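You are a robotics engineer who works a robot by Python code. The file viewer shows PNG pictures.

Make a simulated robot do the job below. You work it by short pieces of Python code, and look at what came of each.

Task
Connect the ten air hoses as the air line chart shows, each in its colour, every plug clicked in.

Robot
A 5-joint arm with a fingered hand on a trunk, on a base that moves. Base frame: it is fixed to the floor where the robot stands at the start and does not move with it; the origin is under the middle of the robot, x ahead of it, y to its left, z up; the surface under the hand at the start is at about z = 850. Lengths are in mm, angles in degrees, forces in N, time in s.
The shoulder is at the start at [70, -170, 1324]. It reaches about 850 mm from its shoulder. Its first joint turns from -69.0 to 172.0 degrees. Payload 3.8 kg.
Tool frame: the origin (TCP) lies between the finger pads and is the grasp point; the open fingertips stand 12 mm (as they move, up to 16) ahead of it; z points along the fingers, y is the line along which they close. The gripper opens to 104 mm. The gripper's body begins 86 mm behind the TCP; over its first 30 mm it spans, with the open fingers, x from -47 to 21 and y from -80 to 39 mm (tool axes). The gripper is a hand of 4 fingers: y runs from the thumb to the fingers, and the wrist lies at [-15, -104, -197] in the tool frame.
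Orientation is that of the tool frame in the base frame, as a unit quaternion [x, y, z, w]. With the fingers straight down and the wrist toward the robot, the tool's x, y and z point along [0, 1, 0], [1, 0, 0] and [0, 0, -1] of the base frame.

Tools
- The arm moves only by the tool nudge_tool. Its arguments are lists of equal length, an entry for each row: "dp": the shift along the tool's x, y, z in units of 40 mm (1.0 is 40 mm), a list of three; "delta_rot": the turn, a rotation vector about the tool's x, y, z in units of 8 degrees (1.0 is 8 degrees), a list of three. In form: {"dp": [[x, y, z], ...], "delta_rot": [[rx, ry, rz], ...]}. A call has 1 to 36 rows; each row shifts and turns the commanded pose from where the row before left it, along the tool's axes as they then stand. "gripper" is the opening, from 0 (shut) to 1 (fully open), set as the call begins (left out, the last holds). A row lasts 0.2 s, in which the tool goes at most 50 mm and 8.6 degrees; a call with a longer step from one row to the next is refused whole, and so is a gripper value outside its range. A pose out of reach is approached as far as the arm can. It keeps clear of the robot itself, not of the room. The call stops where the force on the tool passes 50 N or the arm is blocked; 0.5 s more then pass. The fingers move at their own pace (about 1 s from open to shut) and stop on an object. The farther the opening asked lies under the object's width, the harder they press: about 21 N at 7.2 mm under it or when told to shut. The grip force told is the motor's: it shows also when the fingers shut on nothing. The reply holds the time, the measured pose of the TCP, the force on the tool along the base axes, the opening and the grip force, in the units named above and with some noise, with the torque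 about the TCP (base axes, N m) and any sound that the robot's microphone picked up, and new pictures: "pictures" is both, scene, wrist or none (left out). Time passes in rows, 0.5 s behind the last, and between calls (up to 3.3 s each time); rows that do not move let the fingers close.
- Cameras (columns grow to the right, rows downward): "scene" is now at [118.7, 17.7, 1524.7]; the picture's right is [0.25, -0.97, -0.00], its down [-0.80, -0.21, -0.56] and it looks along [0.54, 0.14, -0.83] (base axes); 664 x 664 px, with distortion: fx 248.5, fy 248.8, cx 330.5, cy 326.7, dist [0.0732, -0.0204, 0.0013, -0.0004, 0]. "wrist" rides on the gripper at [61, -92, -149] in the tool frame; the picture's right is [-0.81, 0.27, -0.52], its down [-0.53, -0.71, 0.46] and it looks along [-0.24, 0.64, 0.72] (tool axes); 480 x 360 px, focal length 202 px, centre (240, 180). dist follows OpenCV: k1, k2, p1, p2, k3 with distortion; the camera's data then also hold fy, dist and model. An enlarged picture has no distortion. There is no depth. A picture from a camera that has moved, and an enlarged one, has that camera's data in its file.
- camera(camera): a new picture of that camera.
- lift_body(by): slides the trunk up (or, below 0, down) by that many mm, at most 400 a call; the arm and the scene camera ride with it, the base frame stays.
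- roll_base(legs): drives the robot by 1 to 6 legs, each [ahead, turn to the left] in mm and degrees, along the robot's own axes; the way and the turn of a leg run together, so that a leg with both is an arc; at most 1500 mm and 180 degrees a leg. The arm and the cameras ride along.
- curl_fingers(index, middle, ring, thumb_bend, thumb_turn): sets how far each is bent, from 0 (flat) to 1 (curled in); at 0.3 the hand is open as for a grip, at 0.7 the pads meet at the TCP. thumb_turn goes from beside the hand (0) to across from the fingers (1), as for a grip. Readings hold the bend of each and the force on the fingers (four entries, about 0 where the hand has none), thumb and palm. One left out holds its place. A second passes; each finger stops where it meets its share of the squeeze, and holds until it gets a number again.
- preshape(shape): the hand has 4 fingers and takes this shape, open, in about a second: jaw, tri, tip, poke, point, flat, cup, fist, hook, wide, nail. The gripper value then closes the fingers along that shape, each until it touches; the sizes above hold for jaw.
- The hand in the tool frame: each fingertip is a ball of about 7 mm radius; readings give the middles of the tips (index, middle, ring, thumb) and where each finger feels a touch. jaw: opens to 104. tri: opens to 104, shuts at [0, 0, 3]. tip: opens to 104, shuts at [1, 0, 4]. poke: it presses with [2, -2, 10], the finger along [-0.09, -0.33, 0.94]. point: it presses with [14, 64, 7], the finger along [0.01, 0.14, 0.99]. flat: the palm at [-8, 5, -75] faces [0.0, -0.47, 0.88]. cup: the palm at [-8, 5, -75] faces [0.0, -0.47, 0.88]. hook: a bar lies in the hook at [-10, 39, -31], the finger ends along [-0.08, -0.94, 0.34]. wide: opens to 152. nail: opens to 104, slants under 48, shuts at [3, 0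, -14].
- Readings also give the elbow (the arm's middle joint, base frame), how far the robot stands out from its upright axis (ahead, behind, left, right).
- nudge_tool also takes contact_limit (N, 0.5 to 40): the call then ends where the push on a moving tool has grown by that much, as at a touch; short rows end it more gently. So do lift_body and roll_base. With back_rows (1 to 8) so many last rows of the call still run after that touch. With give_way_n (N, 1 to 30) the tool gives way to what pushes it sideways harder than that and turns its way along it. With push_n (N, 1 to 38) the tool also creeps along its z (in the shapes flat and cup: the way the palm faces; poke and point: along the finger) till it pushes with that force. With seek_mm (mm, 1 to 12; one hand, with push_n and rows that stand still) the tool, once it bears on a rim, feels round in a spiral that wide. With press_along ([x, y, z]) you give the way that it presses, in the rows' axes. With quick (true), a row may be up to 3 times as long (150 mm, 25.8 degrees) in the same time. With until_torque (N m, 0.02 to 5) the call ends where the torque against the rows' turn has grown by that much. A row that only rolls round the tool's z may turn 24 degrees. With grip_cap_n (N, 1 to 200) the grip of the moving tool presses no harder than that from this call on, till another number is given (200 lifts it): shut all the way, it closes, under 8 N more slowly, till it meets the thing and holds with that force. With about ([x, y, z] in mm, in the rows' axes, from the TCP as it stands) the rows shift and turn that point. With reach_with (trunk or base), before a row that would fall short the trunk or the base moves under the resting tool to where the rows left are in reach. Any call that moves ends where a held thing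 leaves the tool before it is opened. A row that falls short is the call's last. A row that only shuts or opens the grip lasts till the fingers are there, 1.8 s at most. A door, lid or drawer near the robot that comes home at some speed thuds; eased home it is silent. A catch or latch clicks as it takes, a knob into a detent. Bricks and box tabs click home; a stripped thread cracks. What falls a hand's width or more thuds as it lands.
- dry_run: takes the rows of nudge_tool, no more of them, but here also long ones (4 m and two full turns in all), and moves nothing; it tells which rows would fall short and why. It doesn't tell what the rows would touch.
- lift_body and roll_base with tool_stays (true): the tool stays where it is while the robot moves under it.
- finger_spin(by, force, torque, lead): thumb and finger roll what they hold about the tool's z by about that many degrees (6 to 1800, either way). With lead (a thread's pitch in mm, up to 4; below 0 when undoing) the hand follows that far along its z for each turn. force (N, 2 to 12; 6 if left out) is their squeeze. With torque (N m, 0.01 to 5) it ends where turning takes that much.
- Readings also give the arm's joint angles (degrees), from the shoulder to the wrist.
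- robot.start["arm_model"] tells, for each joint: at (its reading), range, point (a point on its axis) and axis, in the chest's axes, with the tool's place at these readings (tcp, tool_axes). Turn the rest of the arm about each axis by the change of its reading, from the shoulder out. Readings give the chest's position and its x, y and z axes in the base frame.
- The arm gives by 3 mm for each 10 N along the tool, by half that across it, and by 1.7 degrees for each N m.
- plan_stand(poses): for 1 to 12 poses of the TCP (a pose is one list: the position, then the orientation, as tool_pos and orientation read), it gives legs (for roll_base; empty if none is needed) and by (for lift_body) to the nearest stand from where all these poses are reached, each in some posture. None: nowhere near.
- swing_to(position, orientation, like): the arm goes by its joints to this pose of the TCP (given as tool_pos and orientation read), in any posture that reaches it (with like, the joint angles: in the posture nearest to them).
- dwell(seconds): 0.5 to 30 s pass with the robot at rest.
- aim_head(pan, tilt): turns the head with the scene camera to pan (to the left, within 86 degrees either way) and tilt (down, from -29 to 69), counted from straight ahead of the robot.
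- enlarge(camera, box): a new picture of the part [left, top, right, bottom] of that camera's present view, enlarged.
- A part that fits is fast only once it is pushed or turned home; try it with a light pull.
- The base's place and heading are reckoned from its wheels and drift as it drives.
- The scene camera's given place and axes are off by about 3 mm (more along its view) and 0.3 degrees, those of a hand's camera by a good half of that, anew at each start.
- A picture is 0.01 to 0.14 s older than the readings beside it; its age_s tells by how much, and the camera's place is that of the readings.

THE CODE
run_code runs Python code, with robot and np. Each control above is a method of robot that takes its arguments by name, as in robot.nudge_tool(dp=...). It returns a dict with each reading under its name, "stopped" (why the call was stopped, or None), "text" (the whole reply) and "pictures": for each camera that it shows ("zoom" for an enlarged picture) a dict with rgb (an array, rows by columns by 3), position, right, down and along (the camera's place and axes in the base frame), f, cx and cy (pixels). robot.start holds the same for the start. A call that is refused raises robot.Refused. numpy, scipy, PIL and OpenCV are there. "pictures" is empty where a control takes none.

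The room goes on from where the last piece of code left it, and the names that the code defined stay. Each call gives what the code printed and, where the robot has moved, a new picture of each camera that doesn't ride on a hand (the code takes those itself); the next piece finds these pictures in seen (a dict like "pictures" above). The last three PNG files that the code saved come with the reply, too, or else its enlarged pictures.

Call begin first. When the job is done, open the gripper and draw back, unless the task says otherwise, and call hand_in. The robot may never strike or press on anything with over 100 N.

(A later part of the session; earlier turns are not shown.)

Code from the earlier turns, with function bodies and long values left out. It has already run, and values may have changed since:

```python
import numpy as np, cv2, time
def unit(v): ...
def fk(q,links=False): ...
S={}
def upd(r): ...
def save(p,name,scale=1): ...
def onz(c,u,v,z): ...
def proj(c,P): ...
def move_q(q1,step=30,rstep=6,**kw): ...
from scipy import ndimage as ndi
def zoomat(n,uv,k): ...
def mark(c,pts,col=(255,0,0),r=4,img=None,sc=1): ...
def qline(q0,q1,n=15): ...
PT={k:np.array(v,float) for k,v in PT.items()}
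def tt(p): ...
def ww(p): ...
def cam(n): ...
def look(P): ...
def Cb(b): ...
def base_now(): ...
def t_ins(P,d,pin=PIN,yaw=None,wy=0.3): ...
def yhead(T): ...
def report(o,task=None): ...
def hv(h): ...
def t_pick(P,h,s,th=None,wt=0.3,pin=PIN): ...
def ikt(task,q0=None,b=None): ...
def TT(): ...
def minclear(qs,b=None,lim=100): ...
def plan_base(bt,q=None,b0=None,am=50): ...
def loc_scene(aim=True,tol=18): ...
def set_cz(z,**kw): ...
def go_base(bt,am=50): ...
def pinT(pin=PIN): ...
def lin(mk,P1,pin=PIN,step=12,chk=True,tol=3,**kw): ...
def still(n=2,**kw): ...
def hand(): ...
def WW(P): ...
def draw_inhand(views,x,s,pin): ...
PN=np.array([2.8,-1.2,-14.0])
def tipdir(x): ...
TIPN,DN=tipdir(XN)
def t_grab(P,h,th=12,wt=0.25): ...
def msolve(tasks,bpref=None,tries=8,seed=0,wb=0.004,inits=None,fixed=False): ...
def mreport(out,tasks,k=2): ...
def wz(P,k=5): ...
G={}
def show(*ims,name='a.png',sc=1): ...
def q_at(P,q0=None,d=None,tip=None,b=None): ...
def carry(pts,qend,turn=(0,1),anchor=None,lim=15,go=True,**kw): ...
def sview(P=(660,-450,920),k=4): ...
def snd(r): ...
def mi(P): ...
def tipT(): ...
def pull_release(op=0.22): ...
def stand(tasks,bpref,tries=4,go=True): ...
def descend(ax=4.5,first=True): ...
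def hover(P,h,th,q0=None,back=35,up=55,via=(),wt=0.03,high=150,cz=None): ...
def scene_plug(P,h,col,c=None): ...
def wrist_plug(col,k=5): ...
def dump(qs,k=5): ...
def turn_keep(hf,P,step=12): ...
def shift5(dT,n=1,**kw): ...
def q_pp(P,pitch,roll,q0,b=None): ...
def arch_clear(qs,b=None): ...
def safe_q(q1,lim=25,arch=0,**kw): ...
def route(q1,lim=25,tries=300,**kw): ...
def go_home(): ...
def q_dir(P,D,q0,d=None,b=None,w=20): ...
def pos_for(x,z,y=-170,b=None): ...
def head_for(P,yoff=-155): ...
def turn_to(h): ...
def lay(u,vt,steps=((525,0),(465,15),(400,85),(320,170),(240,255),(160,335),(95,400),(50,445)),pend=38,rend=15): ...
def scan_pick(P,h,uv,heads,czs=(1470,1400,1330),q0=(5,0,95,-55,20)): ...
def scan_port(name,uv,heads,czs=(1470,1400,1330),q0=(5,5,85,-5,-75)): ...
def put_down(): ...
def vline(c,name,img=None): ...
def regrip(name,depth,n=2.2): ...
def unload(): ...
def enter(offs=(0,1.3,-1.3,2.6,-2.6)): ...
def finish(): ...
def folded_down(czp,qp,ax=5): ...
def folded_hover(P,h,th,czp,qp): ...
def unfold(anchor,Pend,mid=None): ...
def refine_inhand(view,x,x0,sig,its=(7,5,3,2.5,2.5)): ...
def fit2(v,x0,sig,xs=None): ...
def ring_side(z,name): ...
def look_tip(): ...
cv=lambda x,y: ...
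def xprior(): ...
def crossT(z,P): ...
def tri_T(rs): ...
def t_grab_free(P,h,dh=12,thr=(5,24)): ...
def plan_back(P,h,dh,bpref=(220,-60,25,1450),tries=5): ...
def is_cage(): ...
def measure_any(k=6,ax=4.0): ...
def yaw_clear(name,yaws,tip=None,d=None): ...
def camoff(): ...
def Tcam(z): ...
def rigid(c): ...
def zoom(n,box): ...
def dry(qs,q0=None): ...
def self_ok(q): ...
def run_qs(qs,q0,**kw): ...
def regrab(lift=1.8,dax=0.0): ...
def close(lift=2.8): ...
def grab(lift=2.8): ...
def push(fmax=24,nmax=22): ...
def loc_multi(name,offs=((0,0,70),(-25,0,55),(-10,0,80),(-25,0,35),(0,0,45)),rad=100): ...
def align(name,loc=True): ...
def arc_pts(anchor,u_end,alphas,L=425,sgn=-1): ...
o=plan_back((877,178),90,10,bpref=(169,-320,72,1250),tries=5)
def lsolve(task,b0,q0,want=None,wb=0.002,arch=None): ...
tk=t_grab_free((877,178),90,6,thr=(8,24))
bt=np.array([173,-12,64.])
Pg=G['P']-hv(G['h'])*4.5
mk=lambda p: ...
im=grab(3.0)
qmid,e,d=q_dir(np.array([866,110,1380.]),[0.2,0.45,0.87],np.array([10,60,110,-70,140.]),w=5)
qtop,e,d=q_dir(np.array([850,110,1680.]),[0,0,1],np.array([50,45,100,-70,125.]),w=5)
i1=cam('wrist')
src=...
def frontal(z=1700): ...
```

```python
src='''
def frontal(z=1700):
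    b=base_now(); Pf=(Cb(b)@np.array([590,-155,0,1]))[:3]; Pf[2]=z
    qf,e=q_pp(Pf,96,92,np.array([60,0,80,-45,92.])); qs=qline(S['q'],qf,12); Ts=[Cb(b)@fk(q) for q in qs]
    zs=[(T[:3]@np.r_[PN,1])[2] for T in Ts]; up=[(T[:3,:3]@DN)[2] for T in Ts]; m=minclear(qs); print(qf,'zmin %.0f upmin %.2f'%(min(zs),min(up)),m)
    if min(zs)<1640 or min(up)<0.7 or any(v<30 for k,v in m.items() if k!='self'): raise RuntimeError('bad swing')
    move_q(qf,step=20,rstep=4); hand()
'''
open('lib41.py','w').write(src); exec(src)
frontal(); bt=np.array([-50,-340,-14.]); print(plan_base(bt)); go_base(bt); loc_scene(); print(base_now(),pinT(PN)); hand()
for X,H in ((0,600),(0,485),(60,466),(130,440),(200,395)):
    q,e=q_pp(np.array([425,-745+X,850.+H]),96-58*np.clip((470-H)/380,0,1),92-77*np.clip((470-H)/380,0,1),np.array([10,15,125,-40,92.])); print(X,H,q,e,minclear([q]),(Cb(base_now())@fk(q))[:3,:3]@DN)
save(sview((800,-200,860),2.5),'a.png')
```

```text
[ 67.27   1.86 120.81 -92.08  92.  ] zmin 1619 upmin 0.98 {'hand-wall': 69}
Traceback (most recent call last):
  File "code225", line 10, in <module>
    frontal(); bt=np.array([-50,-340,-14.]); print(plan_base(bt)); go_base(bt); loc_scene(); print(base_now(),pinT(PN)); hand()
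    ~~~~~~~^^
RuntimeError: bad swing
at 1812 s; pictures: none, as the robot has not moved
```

```python
src='''
def frontal(z=1700):
    b=base_now(); Pf=(Cb(b)@np.array([590,-155,0,1]))[:3]; Pf[2]=z
    qf,e=q_pp(Pf,96,92,np.array([60,0,80,-45,92.]))
    for add in (0,5,10,15,20):
        qm=(S['q']+qf)/2+[add,0,0,-add*.6,0]; qs=qline(S['q'],qm,8)+qline(qm,qf,8); Ts=[Cb(b)@fk(q) for q in qs]
        zs=[(T[:3]@np.r_[PN,1])[2] for T in Ts]; up=[(T[:3,:3]@DN)[2] for T in Ts]; m=minclear(qs)
        if min(zs)>min(1660,zs[0]-5): break
    print(qf,add,'zmin %.0f upmin %.2f'%(min(zs),min(up)),m)
    if min(zs)<1640 or min(up)<0.7 or any(v<30 for k,v in m.items() if k!='self'): raise RuntimeError('bad swing')
    move_q(qm,step=20,rstep=4); move_q(qf,step=20,rstep=4); hand()
'''
open('lib41.py','w').write(src); exec(src)
frontal(); bt=np.array([-50,-340,-14.]); print(plan_base(bt)); go_base(bt); loc_scene(); print(base_now(),pinT(PN)); hand()
for X,H in ((0,600),(0,485),(60,466),(130,440),(200,395)):
    q,e=q_pp(np.array([425,-745+X,850.+H]),96-58*np.clip((470-H)/380,0,1),92-77*np.clip((470-H)/380,0,1),np.array([10,15,125,-40,92.])); print(X,H,q,e,minclear([q]),(Cb(base_now())@fk(q))[:3,:3]@DN)
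save(sview((800,-200,860),2.5),'a.png')
```

```text
[ 67.27   1.86 120.81 -92.08  92.  ] 15 zmin 1670 upmin 0.98 {'hand-wall': 72}
w 5.4 ff 9.1 fF [9.0, 0.0, 0.0, 0.1, 9.2, 0.0] tips [3.3, 9.2, -12.3] [1.7, -12.7, -15.0]
[[0, np.float64(-6.3458332077270825)], [np.float64(-400.464789853395), 0], [0, np.float64(-70.0020421772293)]]
legs [[0.0, -6.0], [-400.0, 0.0], [0.0, -70.0]]
base [ -52.84 -347.26  -14.52 1478.51]
frame: n 11 shift [-2.28 -3.85 -0.01  0.15] rms 0.05
[ -50.83 -341.97  -14.63 1478.52] [ 481.76 -639.07 1698.81]
w 4.9 ff 9.7 fF [8.5, 0.1, 0.1, 0.1, 8.1, 0.1] tips [3.3, 9.2, -12.3] [1.7, -12.7, -15.0]
0 600 [ 15.34  40.8  132.55 -51.89  92.  ] 2.5421149729252077e-13 {'arm-wall': 43, 'hand-wall': 58} [0.29 0.63 0.72]
0 485 [  0.35  43.18 121.95 -26.3   92.  ] 4.0990372275064023e-13 {'arm-wall': 50, 'hand-wall': 50} [0.24 0.7  0.67]
60 466 [ -1.46  25.8  126.01 -29.17  91.19] 2.112452037846821e-12 {} [0.18 0.49 0.85]
130 440 [ -5.16   1.39 128.73 -32.14  85.92] 2.639549112047733e-13 {'self': 33} [0.18 0.17 0.97]
200 395 [-11.68 -22.   126.35 -30.43  76.69] 3.801880789189452 {'self': -28} [ 0.24 -0.1   0.97]
at 1830 s; pictures: scene, a.png
```

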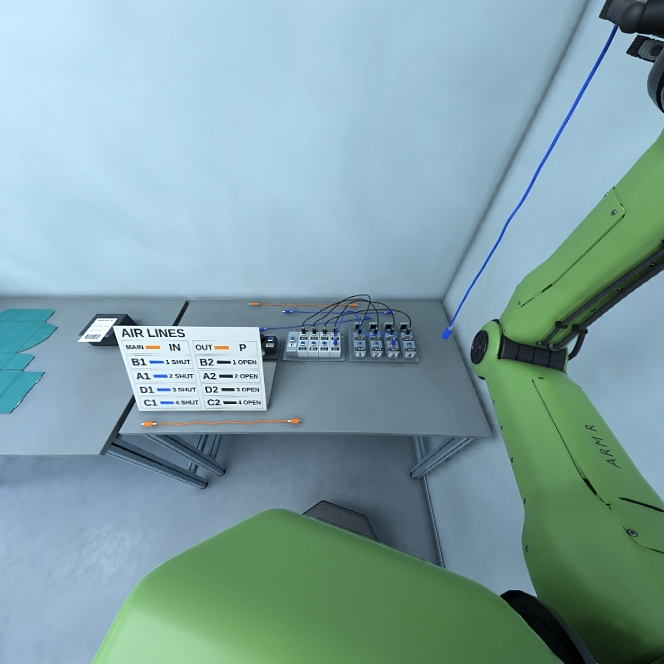

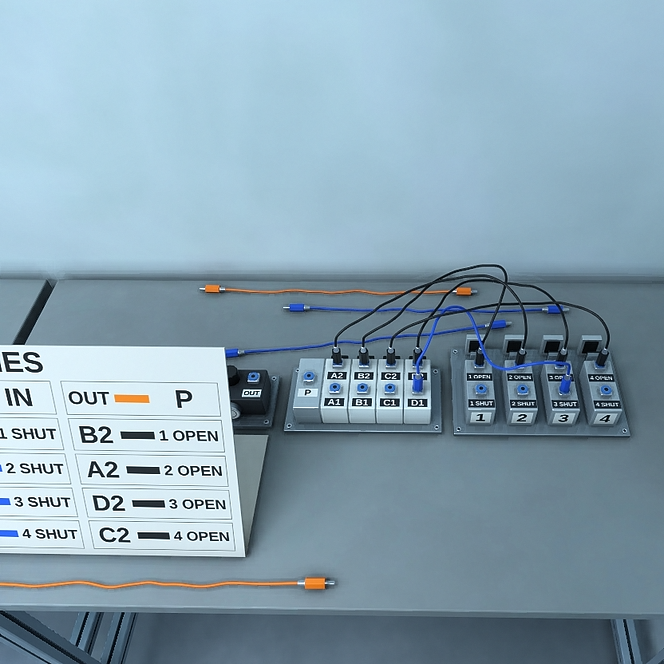

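```python
im=measure_any(ax=4.5); turn_to(-22); qs_=[]; q=np.array([5,20,122,-35,100.])
for X,H,a in ((0,620,0),(0,492,0),(50,468,8),(110,440,18)):
    q,e,d=q_dir(np.array([430,-735+X,850.+H]),[0,np.sin(np.radians(a)),np.cos(np.radians(a))],q,d=G['d'],w=8); qs_.append(q); print(X,H,q,e,d,minclear([q]))
carry([],qs_[0]); carry([],qs_[1]); upd(robot.dwell(seconds=2)); c=look(ww([430,-700,1000])); show(im,sview((430,-735,900),5))
```

```text
inhand [ 4.4  -0.22  3.64 10.13  1.32 -0.87] score 0.46 [0.46, 0.46, 0.46] cage True [[3.0, 4.9, -10.2], [2.7, -8.1, -8.3]]
0 620 [ 23.31  10.25 128.82 -53.46 104.6 ] 0.0 [-0.  0.  1.] {'hand-wall': 72, 'self': 62}
0 492 [  7.33  10.73 118.13 -26.55 105.85] 0.0 [ 0. -0.  1.] {'hand-wall': 72, 'self': 68}
50 468 [  2.48  -0.52 117.93 -18.44  87.04] 0.0 [-0.    0.14  0.99] {'self': 24}
110 440 [ -3.91 -18.27 112.46   0.97  60.04] 0.0 [-0.    0.31  0.95] {'self': -20}
carry rows 13 poserr 0 anchor 0 {'hand-wall': 72, 'self': 60}
carry rows 8 poserr 0 anchor 0 {'hand-wall': 71, 'self': 65}
at 1845 s; pictures: scene, a.png
```

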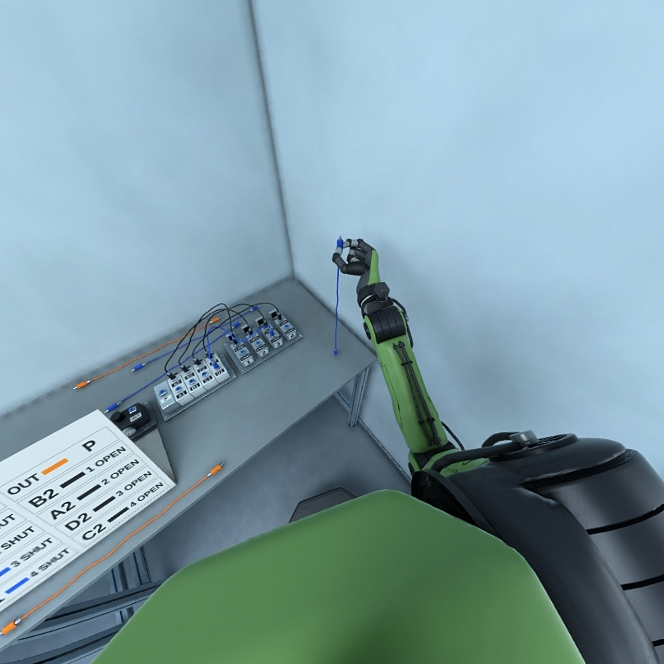

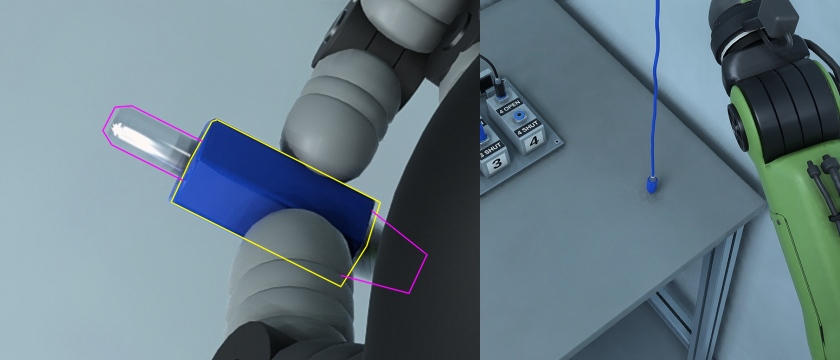

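```python
carry([],qs_[2]); ims=[sview((430,-715,880),7)]
lay(430,-735,steps=((455,90),(438,130),(415,170))); ims.append(sview((430,-680,880),5))
lay(430,-735,steps=((380,215),(335,260),(275,310))); c=look(ww([450,-550,900])); ims.append(sview((430,-620,880),4)); hand(); show(*ims,sc=1.3)
```

```text
carry rows 5 poserr 0 anchor 0 {'hand-wall': 83, 'self': 24}
carry rows 5 poserr 0 anchor 0 {'self': 29}
carry rows 5 poserr 0 anchor 0 {'self': 49}
carry rows 5 poserr 0 anchor 0 {'self': 46}
carry rows 5 poserr 0 anchor 0 {'self': 40}
carry rows 5 poserr 0 anchor 0 {'self': 25}
carry rows 5 poserr 0 anchor 0 {'self': 19}
w 5.0 ff 9.1 fF [8.7, 0.0, 0.1, 0.0, 8.9, 0.1] tips [2.9, 8.8, -13.8] [2.7, -13.4, -15.2]
at 1864 s; pictures: scene, a.png
```

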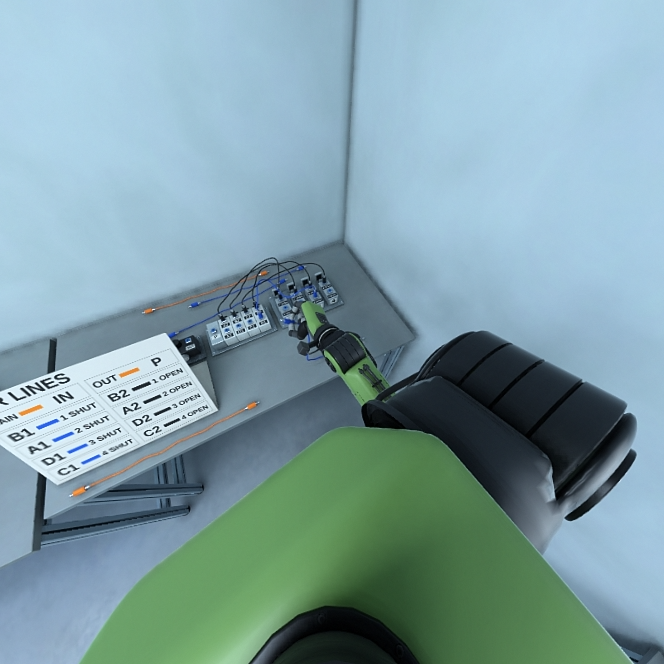

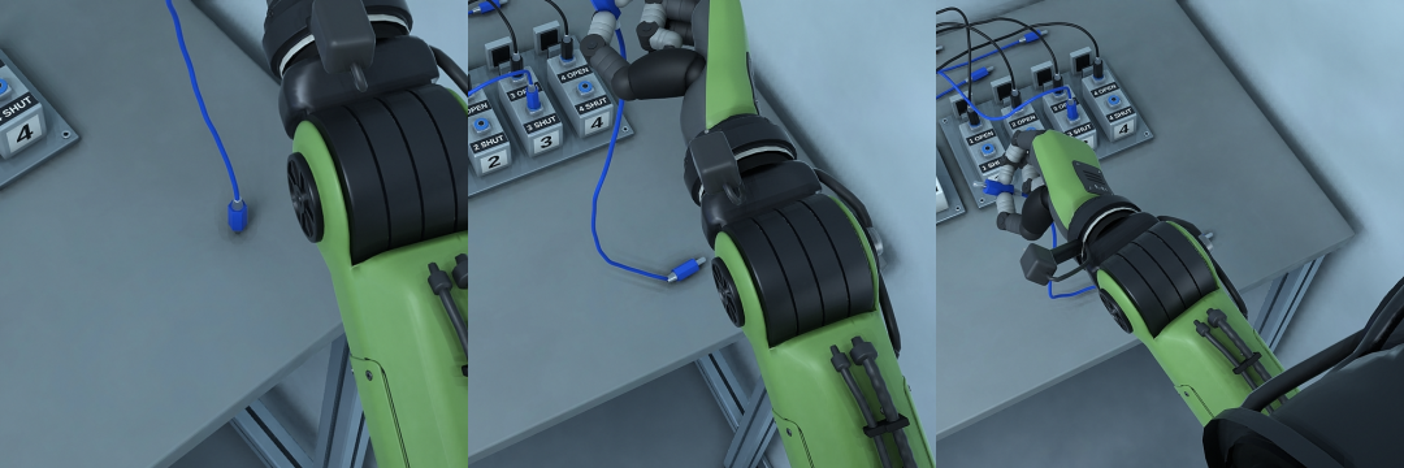

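```python
lay(430,-735,steps=((205,360),(130,410))); hand(); print(base_now(),S['q'])
yaw_clear('C1',(45,55,62,68,75,82),G['tip'],G['d'])
b=base_now()
for hd in (8,14,20):
  for cz in (1440,1400,1360):
    bb=np.r_[b[:2],hd,cz]; q,e=ikt(t_ins(PT['C1']-[0,0,14],G['d'],pin=G['tip']),np.array([15,0,60,5,-80.]),bb); report((e,bb,q))
c=look(ww([450,-550,900])); show(sview((430,-560,880),3.5),sc=1.5)
```

```text
carry rows 5 poserr 0 anchor 0 {'self': 12}
carry rows 5 poserr 0 anchor 0 {'self': 13}
w 5.0 ff 9.2 fF [8.7, 0.0, 0.1, 0.0, 8.7, 0.0] tips [2.9, 8.8, -13.8] [2.7, -13.4, -15.2]
[ -50.51 -341.46   20.67 1478.92] [-10.1   1.5 106.9 -52.6  23.4]
45 [([3, -14, -13], np.float64(8.8)), ([7, 47, -36], np.float64(9.1)), ([3, 14, -13], np.float64(10.0))]
55 [([7, 47, -36], np.float64(6.9)), ([5, 40, -25], np.float64(7.4)), ([3, -14, -13], np.float64(8.8))]
62 [([7, 47, -36], np.float64(6.5)), ([5, 40, -25], np.float64(7.2)), ([3, -14, -13], np.float64(8.8))]
68 [([7, 47, -36], np.float64(6.8)), ([1, -38, -19], np.float64(7.1)), ([5, 40, -25], np.float64(7.2))]
75 [([1, -38, -19], np.float64(2.5)), ([2, -26, -15], np.float64(6.7)), ([5, 40, -25], np.float64(7.2))]
82 [([1, -38, -19], np.float64(-2.0)), ([2, -26, -15], np.float64(4.4)), ([5, 40, -25], np.float64(7.2))]
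cost 0.1 b [ -51. -341.    8. 1440.] q [ 37. -10.  10.  33. -93.] yh 68 err 0.0 {'hand-blocks': 7, 'self': 20} {}
cost 0.0 b [ -51. -341.    8. 1400.] q [ 23. -11.  45.  12. -95.] yh 67 err 0.0 {'hand-blocks': 7, 'self': -29} {}
cost 0.0 b [ -51. -341.    8. 1360.] q [ 20. -12.  60.   1. -97.] yh 67 err 0.0 {'hand-blocks': 7, 'self': -35} {}
cost 0.0 b [ -51. -341.   14. 1440.] q [ 25.  -5.  35.  21. -89.] yh 69 err 0.0 {'hand-blocks': 6, 'self': -3} {}
cost 0.0 b [ -51. -341.   14. 1400.] q [ 19.  -5.  54.   8. -90.] yh 69 err 0.0 {'hand-blocks': 6, 'self': -9} {}
cost 0.0 b [ -51. -341.   14. 1360.] q [ 16.  -6.  66.  -2. -91.] yh 69 err 0.0 {'hand-blocks': 6, 'self': -8} {}
cost 0.0 b [ -51. -341.   20. 1440.] q [ 20.   1.  44.  17. -84.] yh 72 err 0.0 {'hand-blocks': 4, 'self': 19} {}
cost 0.0 b [ -51. -341.   20. 1400.] q [ 15.   1.  60.   6. -84.] yh 72 err 0.0 {'hand-blocks': 4, 'self': 23} {}
cost 0.0 b [ -51. -341.   20. 1360.] q [ 13.   1.  72.  -3. -84.] yh 72 err 0.0 {'hand-blocks': 4} {}
at 1871 s; pictures: scene, a.png
```

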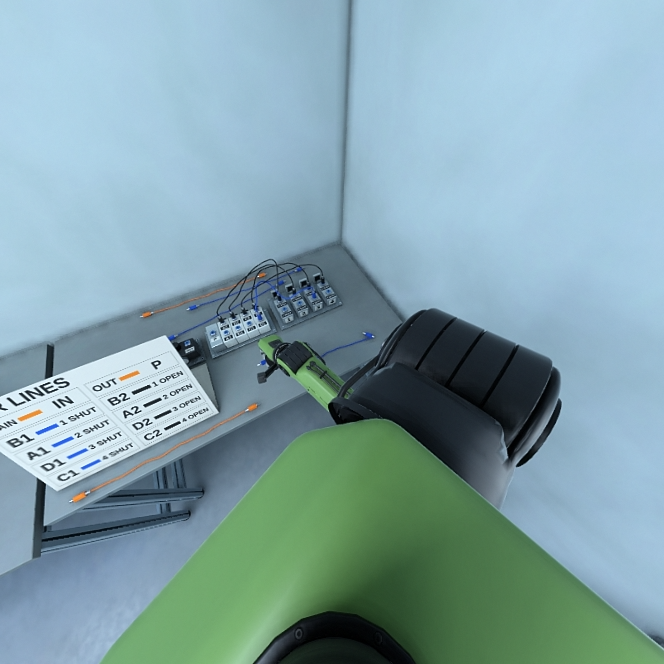

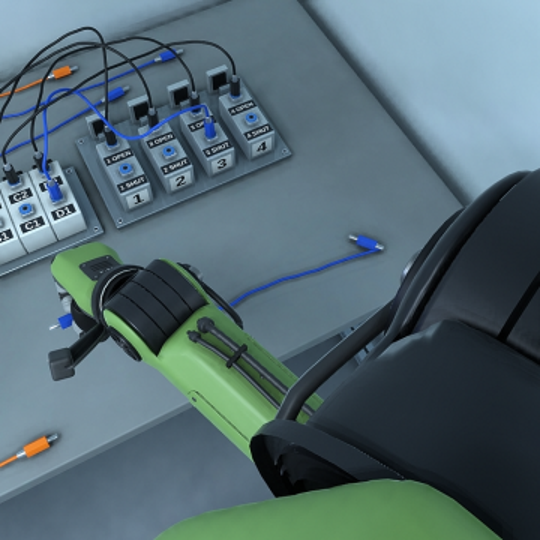

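```python
turn_to(16); q,e=q_pp(np.array([470,-335,965.]),35,10,S['q']); carry([],q); set_cz(1415); print(pinT(PN))
q2,e=q_at([585,-325,960],q0=np.array([5,0,85,-10,-85.])); print(q2,e); carry([[520,-335,950]],q2,turn=(0.1,0.95)); hand()
c=loc_scene(); im2=align('C1'); print(S['q']); show(im2,sview((520,-520,900),3),sc=1.4)
```

```text
carry rows 5 poserr 0 anchor 0 {'self': 22}
[ 469.01 -337.77  899.99]
[  4.4   -4.78  84.52  -7.84 -89.75] 2.3186984554102e-07
carry rows 30 poserr 0 anchor 0 {'hand-table': 44, 'hand-blocks': 65, 'self': 7}
w 5.0 ff 9.1 fF [8.7, 0.1, 0.0, 0.0, 8.9, 0.1] tips [2.9, 8.8, -13.8] [1.6, -12.9, -15.1]
frame: n 5 shift [ 0.24 -0.08  0.02  0.  ] rms 0.06
inhand [ 4.25 -0.05  2.74 10.46  0.79 -2.51] score 0.43 [0.43, 0.43, 0.43] cage True [[3.2, 5.0, -11.1], [1.5, -8.1, -7.9]]
frame: n 8 shift [-0.77 -0.72  0.04 -0.01] rms 0.14
final clear {'hand-table': 28, 'hand-blocks': 5, 'self': 2} yh 70
side 1.0 depth -1.8 z 4.9 ring False sc 0.48 [ 4.5   0.02  2.41 12.63  0.76  0.7 ] [ 0.04 -0.01 -1.  ]
[ 17.   -3.1  58.8   5.3 -87.3]
at 1892 s; pictures: scene, a.png
```

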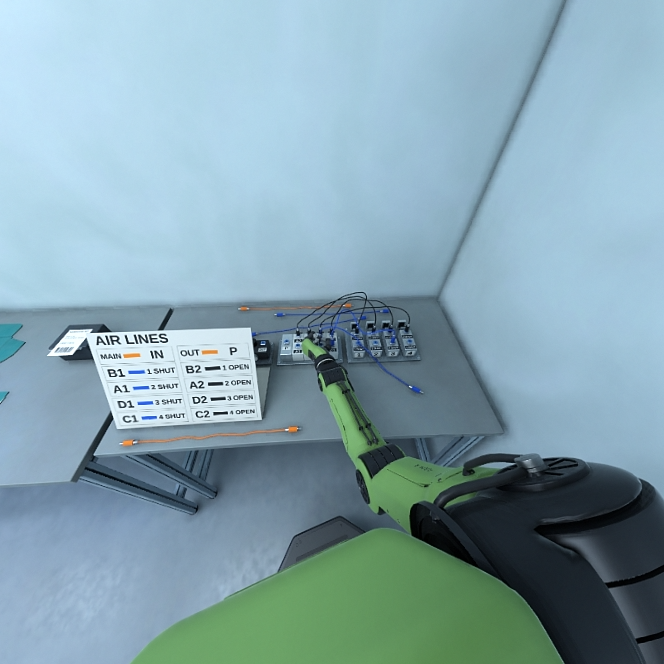

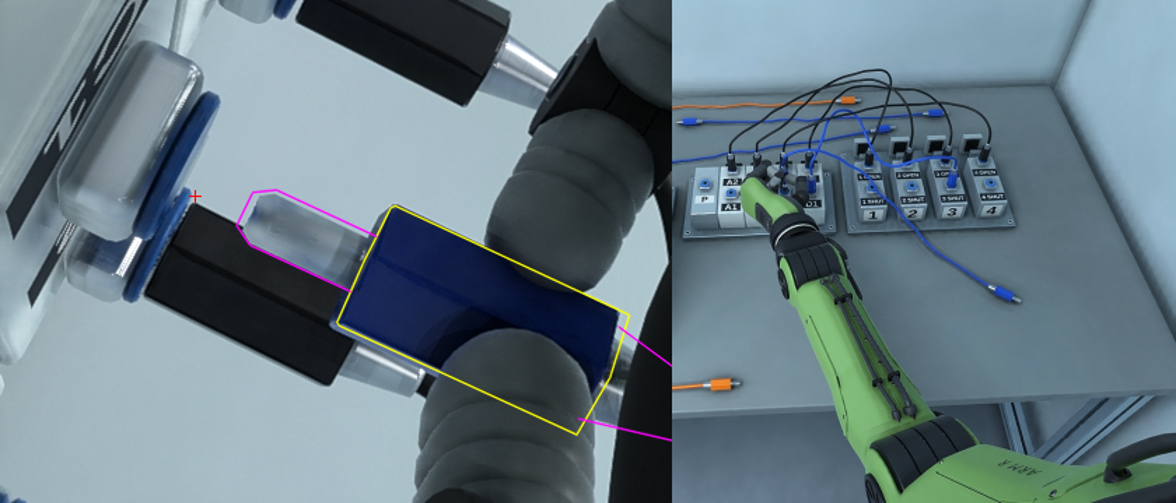

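```python
src='''
def ring_side(z,name):
    a=cv2.GaussianBlur(z['rgb'].astype(np.float32),(0,0),1.0); R,Gc,B=a[...,0],a[...,1],a[...,2]
    m=((B-R)/(B+R+20)>0.25)&((Gc-R)>0.2*(B-R))
    o=tt(z['position']); P=PT[name]; w=unit(P-o); s=unit(np.cross(w,[0,0,1]))
    A=np.arange(-20,20,.1); Z=np.arange(-8,3,.1); AA,ZZ=np.meshgrid(A,Z)
    uv=proj(z,WW((P+AA[...,None]*s+ZZ[...,None]*np.array([0,0,1.])).reshape(-1,3))).reshape(AA.shape+(2,)).astype(np.float32)
    M=cv2.remap(m.astype(np.uint8),uv[...,0]-.5,uv[...,1]-.5,cv2.INTER_NEAREST)
    lab,n=ndi.label(ndi.binary_opening(M,iterations=2)); alt=None
    for k in range(1,n+1):
        yy,xx=np.nonzero(lab==k); W=(xx.max()-xx.min())*.1; c=(A[xx.max()]+A[xx.min()])/2
        if 14.6<W<16.6 and abs(c)<3.5: return s*c,W
        if W>20:
            c=min((A[xx.max()]-RW/2,A[xx.min()]+RW/2),key=abs)
            if abs(c)<3.5: alt=(s*c,W)
    return alt
RW=15.6
'''
open('lib42.py','w').write(src); exec(src)
es,ed,dz,sd,w,okr,s=look_tip(); print(es,ed,dz,okr,s,G['x']); show(G['img'],sc=1.5)
```

```text
-0.8080359041560398 -1.5144142403767493 4.4093100269009255 True 0.4949593146083421 [  4.84  -0.15   3.47  10.24   0.69 -10.62]
at 1892 s; pictures: a.png
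```

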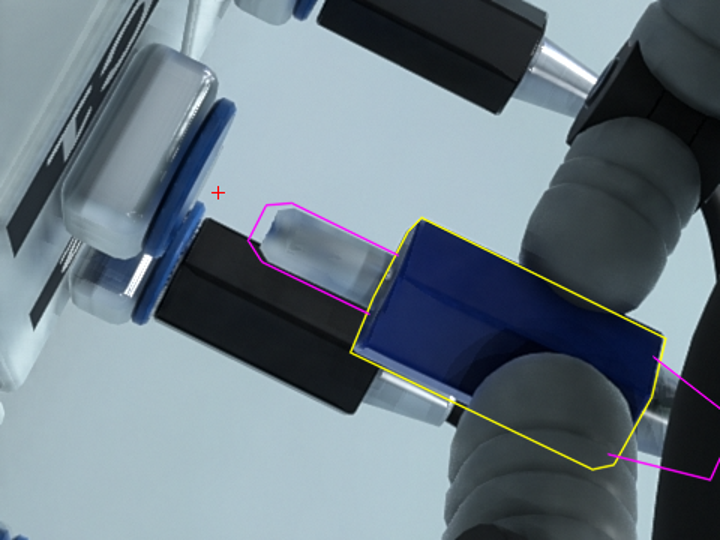

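```python
src='''
def look_tip():
    name=G['port']; z=wz(tipT()+[0,0,10],6); v=(z,TT()); T=TT()
    x0=G.get('xf')
    if x0 is None: x,s=fit2(v,*xprior(),xs=G['x'])
    else:
        x,s=refine_inhand(v,x0,x0,(0.15,.06,0.12,0.7,0.3,1.0),its=(3,2.5))
        if s<0.38:
            x2,s2=fit2(v,*xprior(),xs=G['x'])
            if s2>s+0.06: x,s=x2,s2; G['xf']=x2; print('   refit',x2)
    G['x']=x; G['tip'],G['d']=tipdir(x)
    rs=ring_side(z,name); w=unit((PT[name]-tt(z['position']))*[1,1,0]); sd=np.cross(w,[0,0,1])
    e=PT[name]+(rs[0] if rs else 0)-tipT()
    G['img']=mark(z,proj(z,ww(PT[name]+(rs[0] if rs else 0))),img=draw_inhand([v],x,1,PN)[0])
    return e@sd,e@w,-e[2],sd,w,rs is not None,s
def align(name,loc=True):
    G['port']=name; G['xf']=None
    xs=[]
    for dz in (70,45):
        lin(mi,PT[name]+[-15 if dz>50 else 0,0,dz],pin=G['tip'],step=12); still(2); im=measure_any(ax=G['x'][0]); xs.append(G['x'])
    if G['x'][3]<5 or G['x'][3]>19: show(im); raise RuntimeError('plug has pivoted')
    G['xf']=G['x']=np.mean(xs,0); G['tip'],G['d']=tipdir(G['x'])
    if loc: loc_multi(name)
    qf=q_at(PT[name]-[0,0,14])[0]; print('final clear',minclear([qf],lim=40),'yh %.0f'%yhead(Cb(base_now())@fk(qf)))
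    lin(mi,PT[name]+[0,0,7],pin=G['tip'],step=8); still(2)
    es,ed,dz,sd,w,okr,s=look_tip(); print('side %.1f depth %.1f z %.1f ring %s sc %.2f'%(es,ed,dz,okr,s),G['x'],TT()[:3,:3]@G['d'])
    return G['img']
'''
open('lib43.py','w').write(src); exec(src)
G['xf']=G['x']=np.array([4.4,-0.15,3.4,10.6,1.1,-0.9]); G['tip'],G['d']=tipdir(G['x'])
i2,i3=finish(); show(G['img'],i2,i3,sview((560,-480,920),3))
```

```text
side -0.6 depth -1.7 z 4.8 ring True sc 0.41 n 3.3 th 11 tilt 0.4
  side -0.4 depth 0.8 z 2.4 ring True sc 0.40 n 3.3 th 10 tilt 0.4
probe 0 depth -5.4 [-0.14 -0.17  4.19]
['heard: snap']
-8.6:4(-0,1) -8.8:5(-1,1) -10.1:9(-1,-1) -10.5:10(-1,0) -10.7:11(-1,1) -10.9:14(-1,-0) -15.7:14(-1,-0) grip 2.9 21.3 [[5.1, 5.2, -9.6], None, None, [2.9, -8.1, -8.4]]
pull [-0.38  0.28 -4.62] rose 1.9 []
away [-0.05 -0.63  0.3 ]
at 1916 s; pictures: scene, a.png
```

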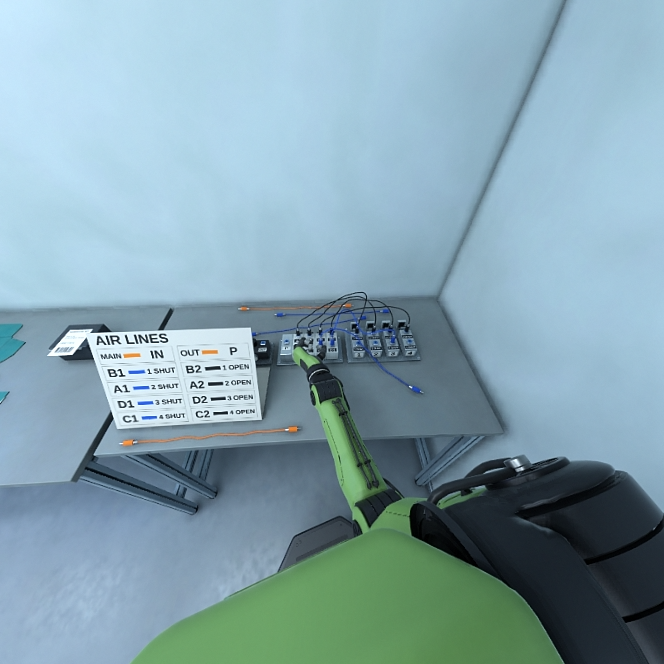

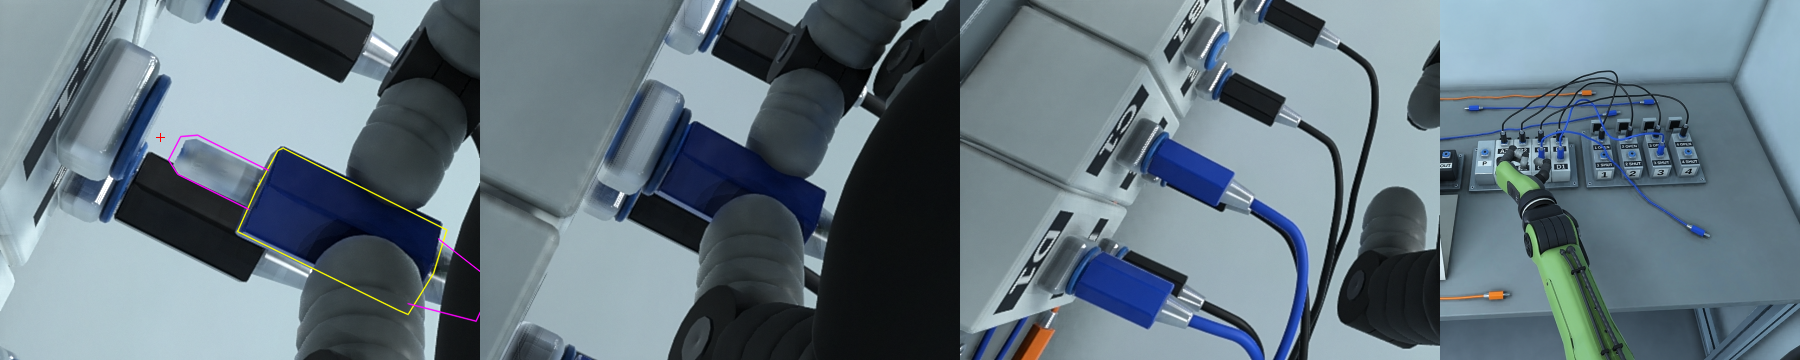

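```python
c=cam('scene'); z2=zoomat('scene',proj(c,ww([450,-640,857])),7); P0=tt(onz(c,416,390,856.5)); P,h,im=scene_plug(P0,-125,'blue',c)
lin(mi,tipT()+[-35,0,45],pin=G['tip']); go_home(); route(np.array([15,5,130,-85,0.]))
yaw_clear('4S',(60,70,80,90,100,110))
tk=t_grab(P,h,20); o=msolve([tk],bpref=(130,-360,-5,1440),tries=4); mreport(o,[tk],2)
scan_port('4S',o[0][1][:2],(14,20,26),czs=(1470,1420),q0=(-15,35,75,25,-50)); show(im)
```

```text
scene plug [ 476.37 -629.74  856.5 ] -123.4 0.62
t 1916.9 p [645.9, -43.3, 1004.6] q [  2.6 -10.2  88.6 -10.5 -94.8] F [0.9, -0.7, -0.2] w 23.6 ff 0.0 base [91.0, -332.7, 39.0] cz 1413.1 stop None
   >> out of reach, approached as far as the arm can: row 3 (row 3: the arm would meet the robot's body; short by 6.0 mm and 0.0 degrees) | joints allow a turn about the tool's z of: [20.0, 0.0]
Traceback (most recent call last):
  File "code233", line 2, in <module>
    lin(mi,tipT()+[-35,0,45],pin=G['tip']); go_home(); route(np.array([15,5,130,-85,0.]))
    ~~~^^^^^^^^^^^^^^^^^^^^^^^^^^^^^^^^^^^
RuntimeError: move fell short by 29
at 1917 s; pictures: scene, 2370_zoom.png, 2371_zoom.png
```

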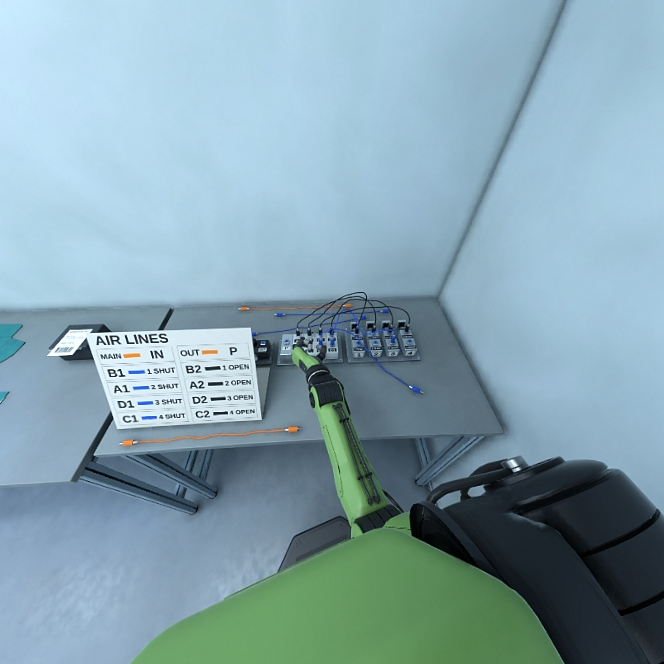

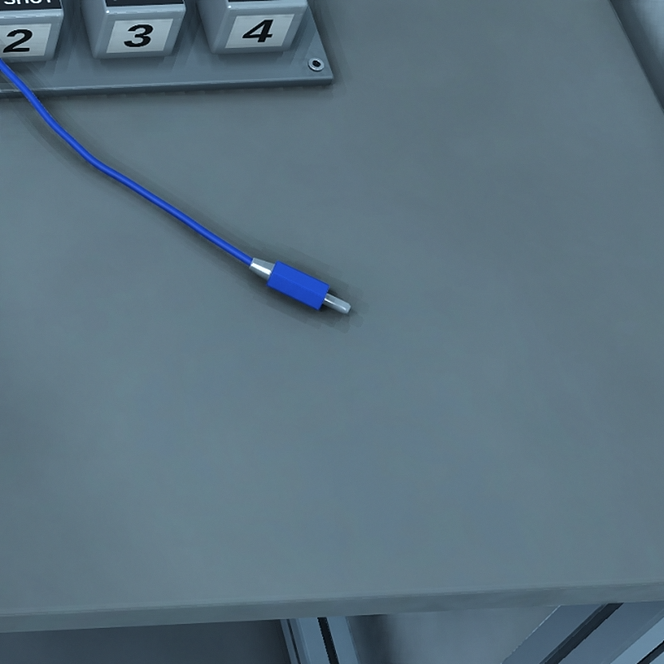

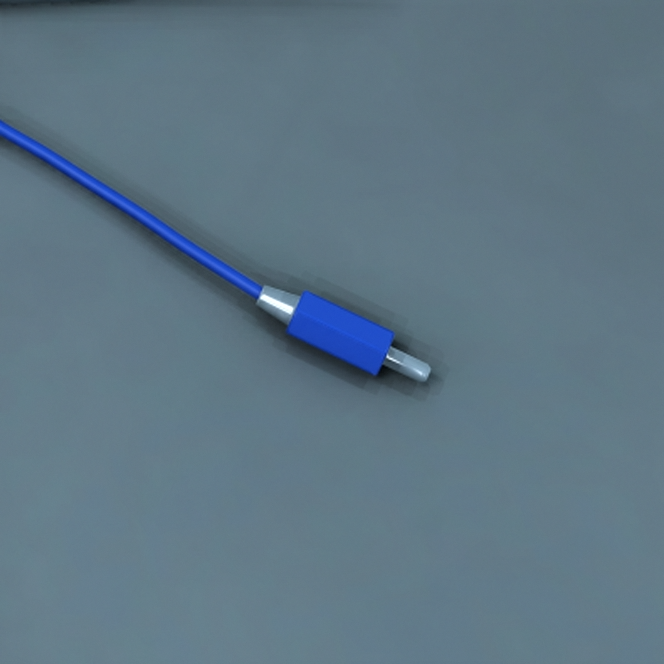

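```python
go_home(); route(np.array([15,5,130,-85,0.]))
yaw_clear('4S',(60,70,80,90,100,110))
tk=t_grab(P,h,20); o=msolve([tk],bpref=(130,-360,-5,1440),tries=4); mreport(o,[tk],2)
scan_port('4S',o[0][1][:2],(14,20,26),czs=(1470,1420),q0=(-15,35,75,25,-50))
scan_port('4S',(100,-440),(14,20,26,32),czs=(1470,1420),q0=(-15,35,75,25,-50))
```

```text
60 [([7, 47, -36], np.float64(-9.6)), ([5, 40, -25], np.float64(4.3)), ([-11, 33, -30], np.float64(7.2))]
70 [([7, 47, -36], np.float64(-5.0)), ([5, 40, -25], np.float64(2.4)), ([-11, 33, -30], np.float64(7.8))]
80 [([7, 47, -36], np.float64(4.2)), ([5, 40, -25], np.float64(5.0)), ([3, -14, -13], np.float64(8.0))]
90 [([3, -14, -13], np.float64(8.0)), ([3, 14, -13], np.float64(10.4)), ([5, 40, -25], np.float64(10.8))]
100 [([3, -14, -13], np.float64(8.0)), ([3, 14, -13], np.float64(10.4)), ([2, -26, -15], np.float64(15.0))]
110 [([3, -14, -13], np.float64(8.0)), ([3, 14, -13], np.float64(10.4)), ([2, -26, -15], np.float64(15.0))]
cost 0.0 b [ 163. -368.   -9. 1465.] q [  23.    1.   44. -108. -150.] yh 147 err 0.0 {'hand-table': 0, 'arm-blocks': 41, 'self': 18} {}

cost 11.9 b [ 297. -477.   -3. 1480.] q [  -8.   -5.   80. -113. -142.] yh 147 err 0.4 {'hand-table': 0, 'arm-blocks': 43, 'self': 7} {'col': 40}

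cost 0.0 b [ 163. -368.   14. 1470.] q [-21.  26.  71.  33. -59.] yh 72 err 0.0 {'hand-blocks': -3} {}
cost 0.0 b [ 163. -368.   14. 1420.] q [-27.  34.  83.  29. -53.] yh 78 err 0.0 {'hand-blocks': 3} {}
cost 0.0 b [ 163. -368.   20. 1470.] q [-24.  32.  65.  43. -54.] yh 82 err 0.0 {'hand-blocks': 6} {}
cost 0.0 b [ 163. -368.   20. 1420.] q [-31.  41.  75.  43. -49.] yh 90 err 0.0 {'hand-blocks': 9, 'arm-wall': 59} {}
cost 0.0 b [ 163. -368.   26. 1470.] q [-27.  36.  57.  55. -52.] yh 91 err 0.0 {'hand-blocks': 9} {}
cost 0.0 b [ 163. -368.   26. 1420.] q [-34.  44.  66.  56. -47.] yh 101 err 0.0 {'hand-blocks': 9, 'arm-wall': 42} {}
cost 0.0 b [ 100. -440.   14. 1470.] q [-11.  16.  70.  22. -67.] yh 67 err 0.0 {'hand-blocks': -7} {}
cost 0.0 b [ 100. -440.   14. 1420.] q [-15.  20.  85.  12. -64.] yh 69 err 0.0 {'hand-blocks': -6} {}
cost 0.0 b [ 100. -440.   20. 1470.] q [-15.  23.  69.  28. -61.] yh 75 err 0.0 {'hand-blocks': 0} {}
cost 0.0 b [ 100. -440.   20. 1420.] q [-21.  29.  82.  21. -56.] yh 79 err 0.0 {'hand-blocks': 3, 'arm-wall': 48} {}
cost 0.0 b [ 100. -440.   26. 1470.] q [-19.  30.  65.  37. -55.] yh 84 err 0.0 {'hand-blocks': 7, 'arm-wall': 64} {}
cost 0.0 b [ 100. -440.   26. 1420.] q [-26.  38.  76.  34. -50.] yh 91 err 0.0 {'hand-blocks': 9, 'arm-wall': 19} {}
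cost 0.0 b [ 100. -440.   32. 1470.] q [-22.  34.  58.  48. -51.] yh 94 err 0.0 {'hand-blocks': 9, 'arm-wall': 55} {}
cost 0.0 b [ 100. -440.   32. 1420.] q [-29.  43.  68.  48. -46.] yh 102 err 0.0 {'hand-blocks': 9, 'arm-wall': 13} {}
at 1923 s; pictures: scene
```

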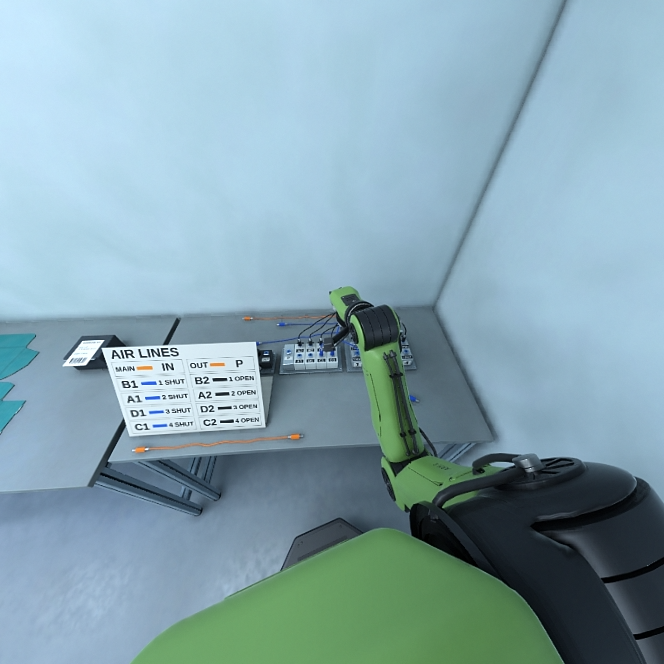

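```python
src='''
def pick_tail(P,h,col,th=21,ax=4.5):
    tk=t_grab(P,h,th); o=msolve([tk],fixed=True,tries=3); mreport(o,[tk],1); czp,qp=o[0][2][0]; b=base_now()
    for cz in czp-np.arange(0,50,6):
        b[3]=cz; q,e=ikt(t_pick(np.array([P[0],P[1],858.5]),h,1,th,wt=0.01,pin=PN),qp,b)
        if q[2]>27: czp,qp=cz,q; break
    G['tail']=(czp,qp); print(czp,qp)
    folded_hover(P,h,th,czp,qp); return wrist_plug(col)
def take_tail(ax=4.5):
    folded_down(*G['tail'],ax=ax); im=grab(); still(8,gripper=0.0,grip_cap_n=10); hand()
    if not is_cage(): show(im); raise RuntimeError('not the cage grip')
    return im
'''
open('lib44.py','w').write(src); exec(src)
go_base(np.array([145,-355,-8.])); c=loc_scene(); im=pick_tail(P,h,'blue'); show(im,sview((620,-520,950),3),cam('wrist'))
```

```text
legs [[0.0, -20.0], [195.0, 0.0], [0.0, -4.0]]
base [ 148.01 -354.67   -7.84 1475.97]
frame: n 6 shift [ 2.88  1.97 -0.02  0.08] rms 0.03
cost 1.3 b [ 145. -356.   -8. 1477.] q [  33.    2.   22.  -97. -149.] yh 147 err 0.3 {'hand-table': 0, 'arm-blocks': 37} {}

1465.3610340161526 [  29.43    2.23   31.65 -103.33 -148.9 ]
hover [  27.64   -0.54   44.4  -115.   -145.79] 1.5311920542438018
[19.9  29.25 54.48]
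wrist plug [ 474.44 -631.13  856.5 ] -124.0 0.59 moved [-1.93 -1.38  0.  ]
at 1937 s; pictures: scene, a.png
```

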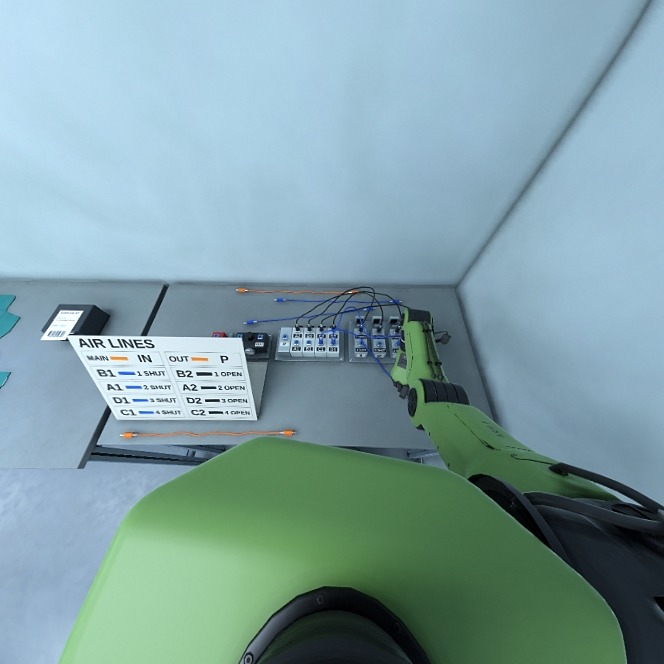

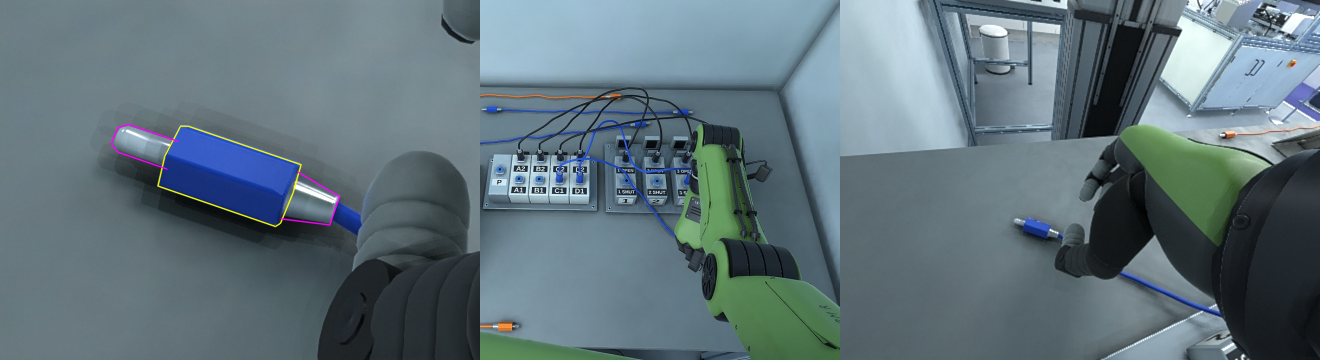

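```python
im=take_tail(); set_cz(1478)
q,e=q_pp(np.array([520,-648,950.]),25,-130,np.array([-5,5,100,-75,-125.])); print(q); carry([],q,anchor='C1'); hand()
q2,e=q_at([575,-672,925],q0=np.array([-15,10,90,5,-70.])); print(q2); carry([],q2,anchor='C1'); hand(); i1=sview((620,-520,950),3)
turn_keep(24.5,np.array([585,-668,935.]),step=5.5); hand(); c=loc_scene(); show(im,i1,sview((620,-520,950),3))
```

```text
grasp posture [  27.66    2.03   37.02 -107.2  -147.88] 0.05086677071152788
[  27.5    2.1   37.1 -107.2 -148.1] [-1.76 -0.31 21.58]
above [-0.78  0.38  7.78] theta 22.7 y [-0.83  0.56  0.  ] want [-0.83  0.56  0.  ]
down [0.87 0.55 1.31] [ 0.1  -0.22  3.38] [1.8, 0.0, 0.0, 0.0, 2.0, 0.1] [[-1.8, 17.3, -7.8], None, None, [-2.7, -22.8, -6.7]]
close at [ 0.58 -0.17  2.51] [ 0.11 -0.04  0.37]
w 7.7 ff 7.7 fF [8.3, 0.1, 0.0, 0.0, 7.8, 0.0] tips [3.2, 10.0, -12.4] [2.7, -13.4, -15.2]
w 6.9 ff 4.5 fF [4.4, 0.1, 0.0, 0.0, 4.1, 0.0] tips [2.8, 10.2, -12.3] [2.7, -13.4, -15.2]
inhand [ 4.09 -0.18  3.23 12.2   0.72  1.76] score 0.40 [0.39, 0.4, 0.39] cage True [[1.0, 5.2, -8.9], [3.5, -7.8, -10.8]]
w 6.9 ff 4.3 fF [4.3, 0.1, 0.0, 0.0, 4.1, 0.0] tips [2.8, 10.2, -12.3] [2.7, -13.4, -15.2]
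[ -10.8     4.53  105.72  -69.92 -130.  ]
carry rows 17 poserr 0 anchor 340 {'hand-table': 26, 'arm-blocks': 68, 'hand-blocks': 60, 'self': 24}
w 6.9 ff 4.5 fF [4.7, 0.1, 0.0, 0.1, 4.4, 0.0] tips [2.8, 10.2, -12.3] [2.7, -13.4, -15.2]
[-14.52   8.46  82.66  11.74 -74.86]
carry rows 14 poserr 0 anchor 363 {'hand-table': 61, 'hand-blocks': 45, 'self': 26}
w 6.9 ff 5.0 fF [4.5, 0.0, 0.0, 0.0, 4.5, 0.1] tips [2.8, 10.2, -12.3] [2.7, -13.4, -15.2]
Traceback (most recent call last):
  File "code236", line 4, in <module>
    turn_keep(24.5,np.array([585,-668,935.]),step=5.5); hand(); c=loc_scene(); show(im,i1,sview((620,-520,950),3))
    ~~~~~~~~~^^^^^^^^^^^^^^^^^^^^^^^^^^^^^^^^^^^^^^^^^
  File "code83", line 6, in turn_keep
    if any(v<20 for k,v in m.items() if k!='self') or min(base_clear(b).values())<30: raise RuntimeError('turn not clear %s'%m)
                                                                                      ^^^^^^^^^^^^^^^^^^^^^^^^^^^^^^^^^^^^^^^^^
RuntimeError: turn not clear {'hand-table': 60, 'hand-blocks': 11, 'self': 38}
at 1960 s; pictures: scene, 2401_zoom.png, 2407_zoom.png
```

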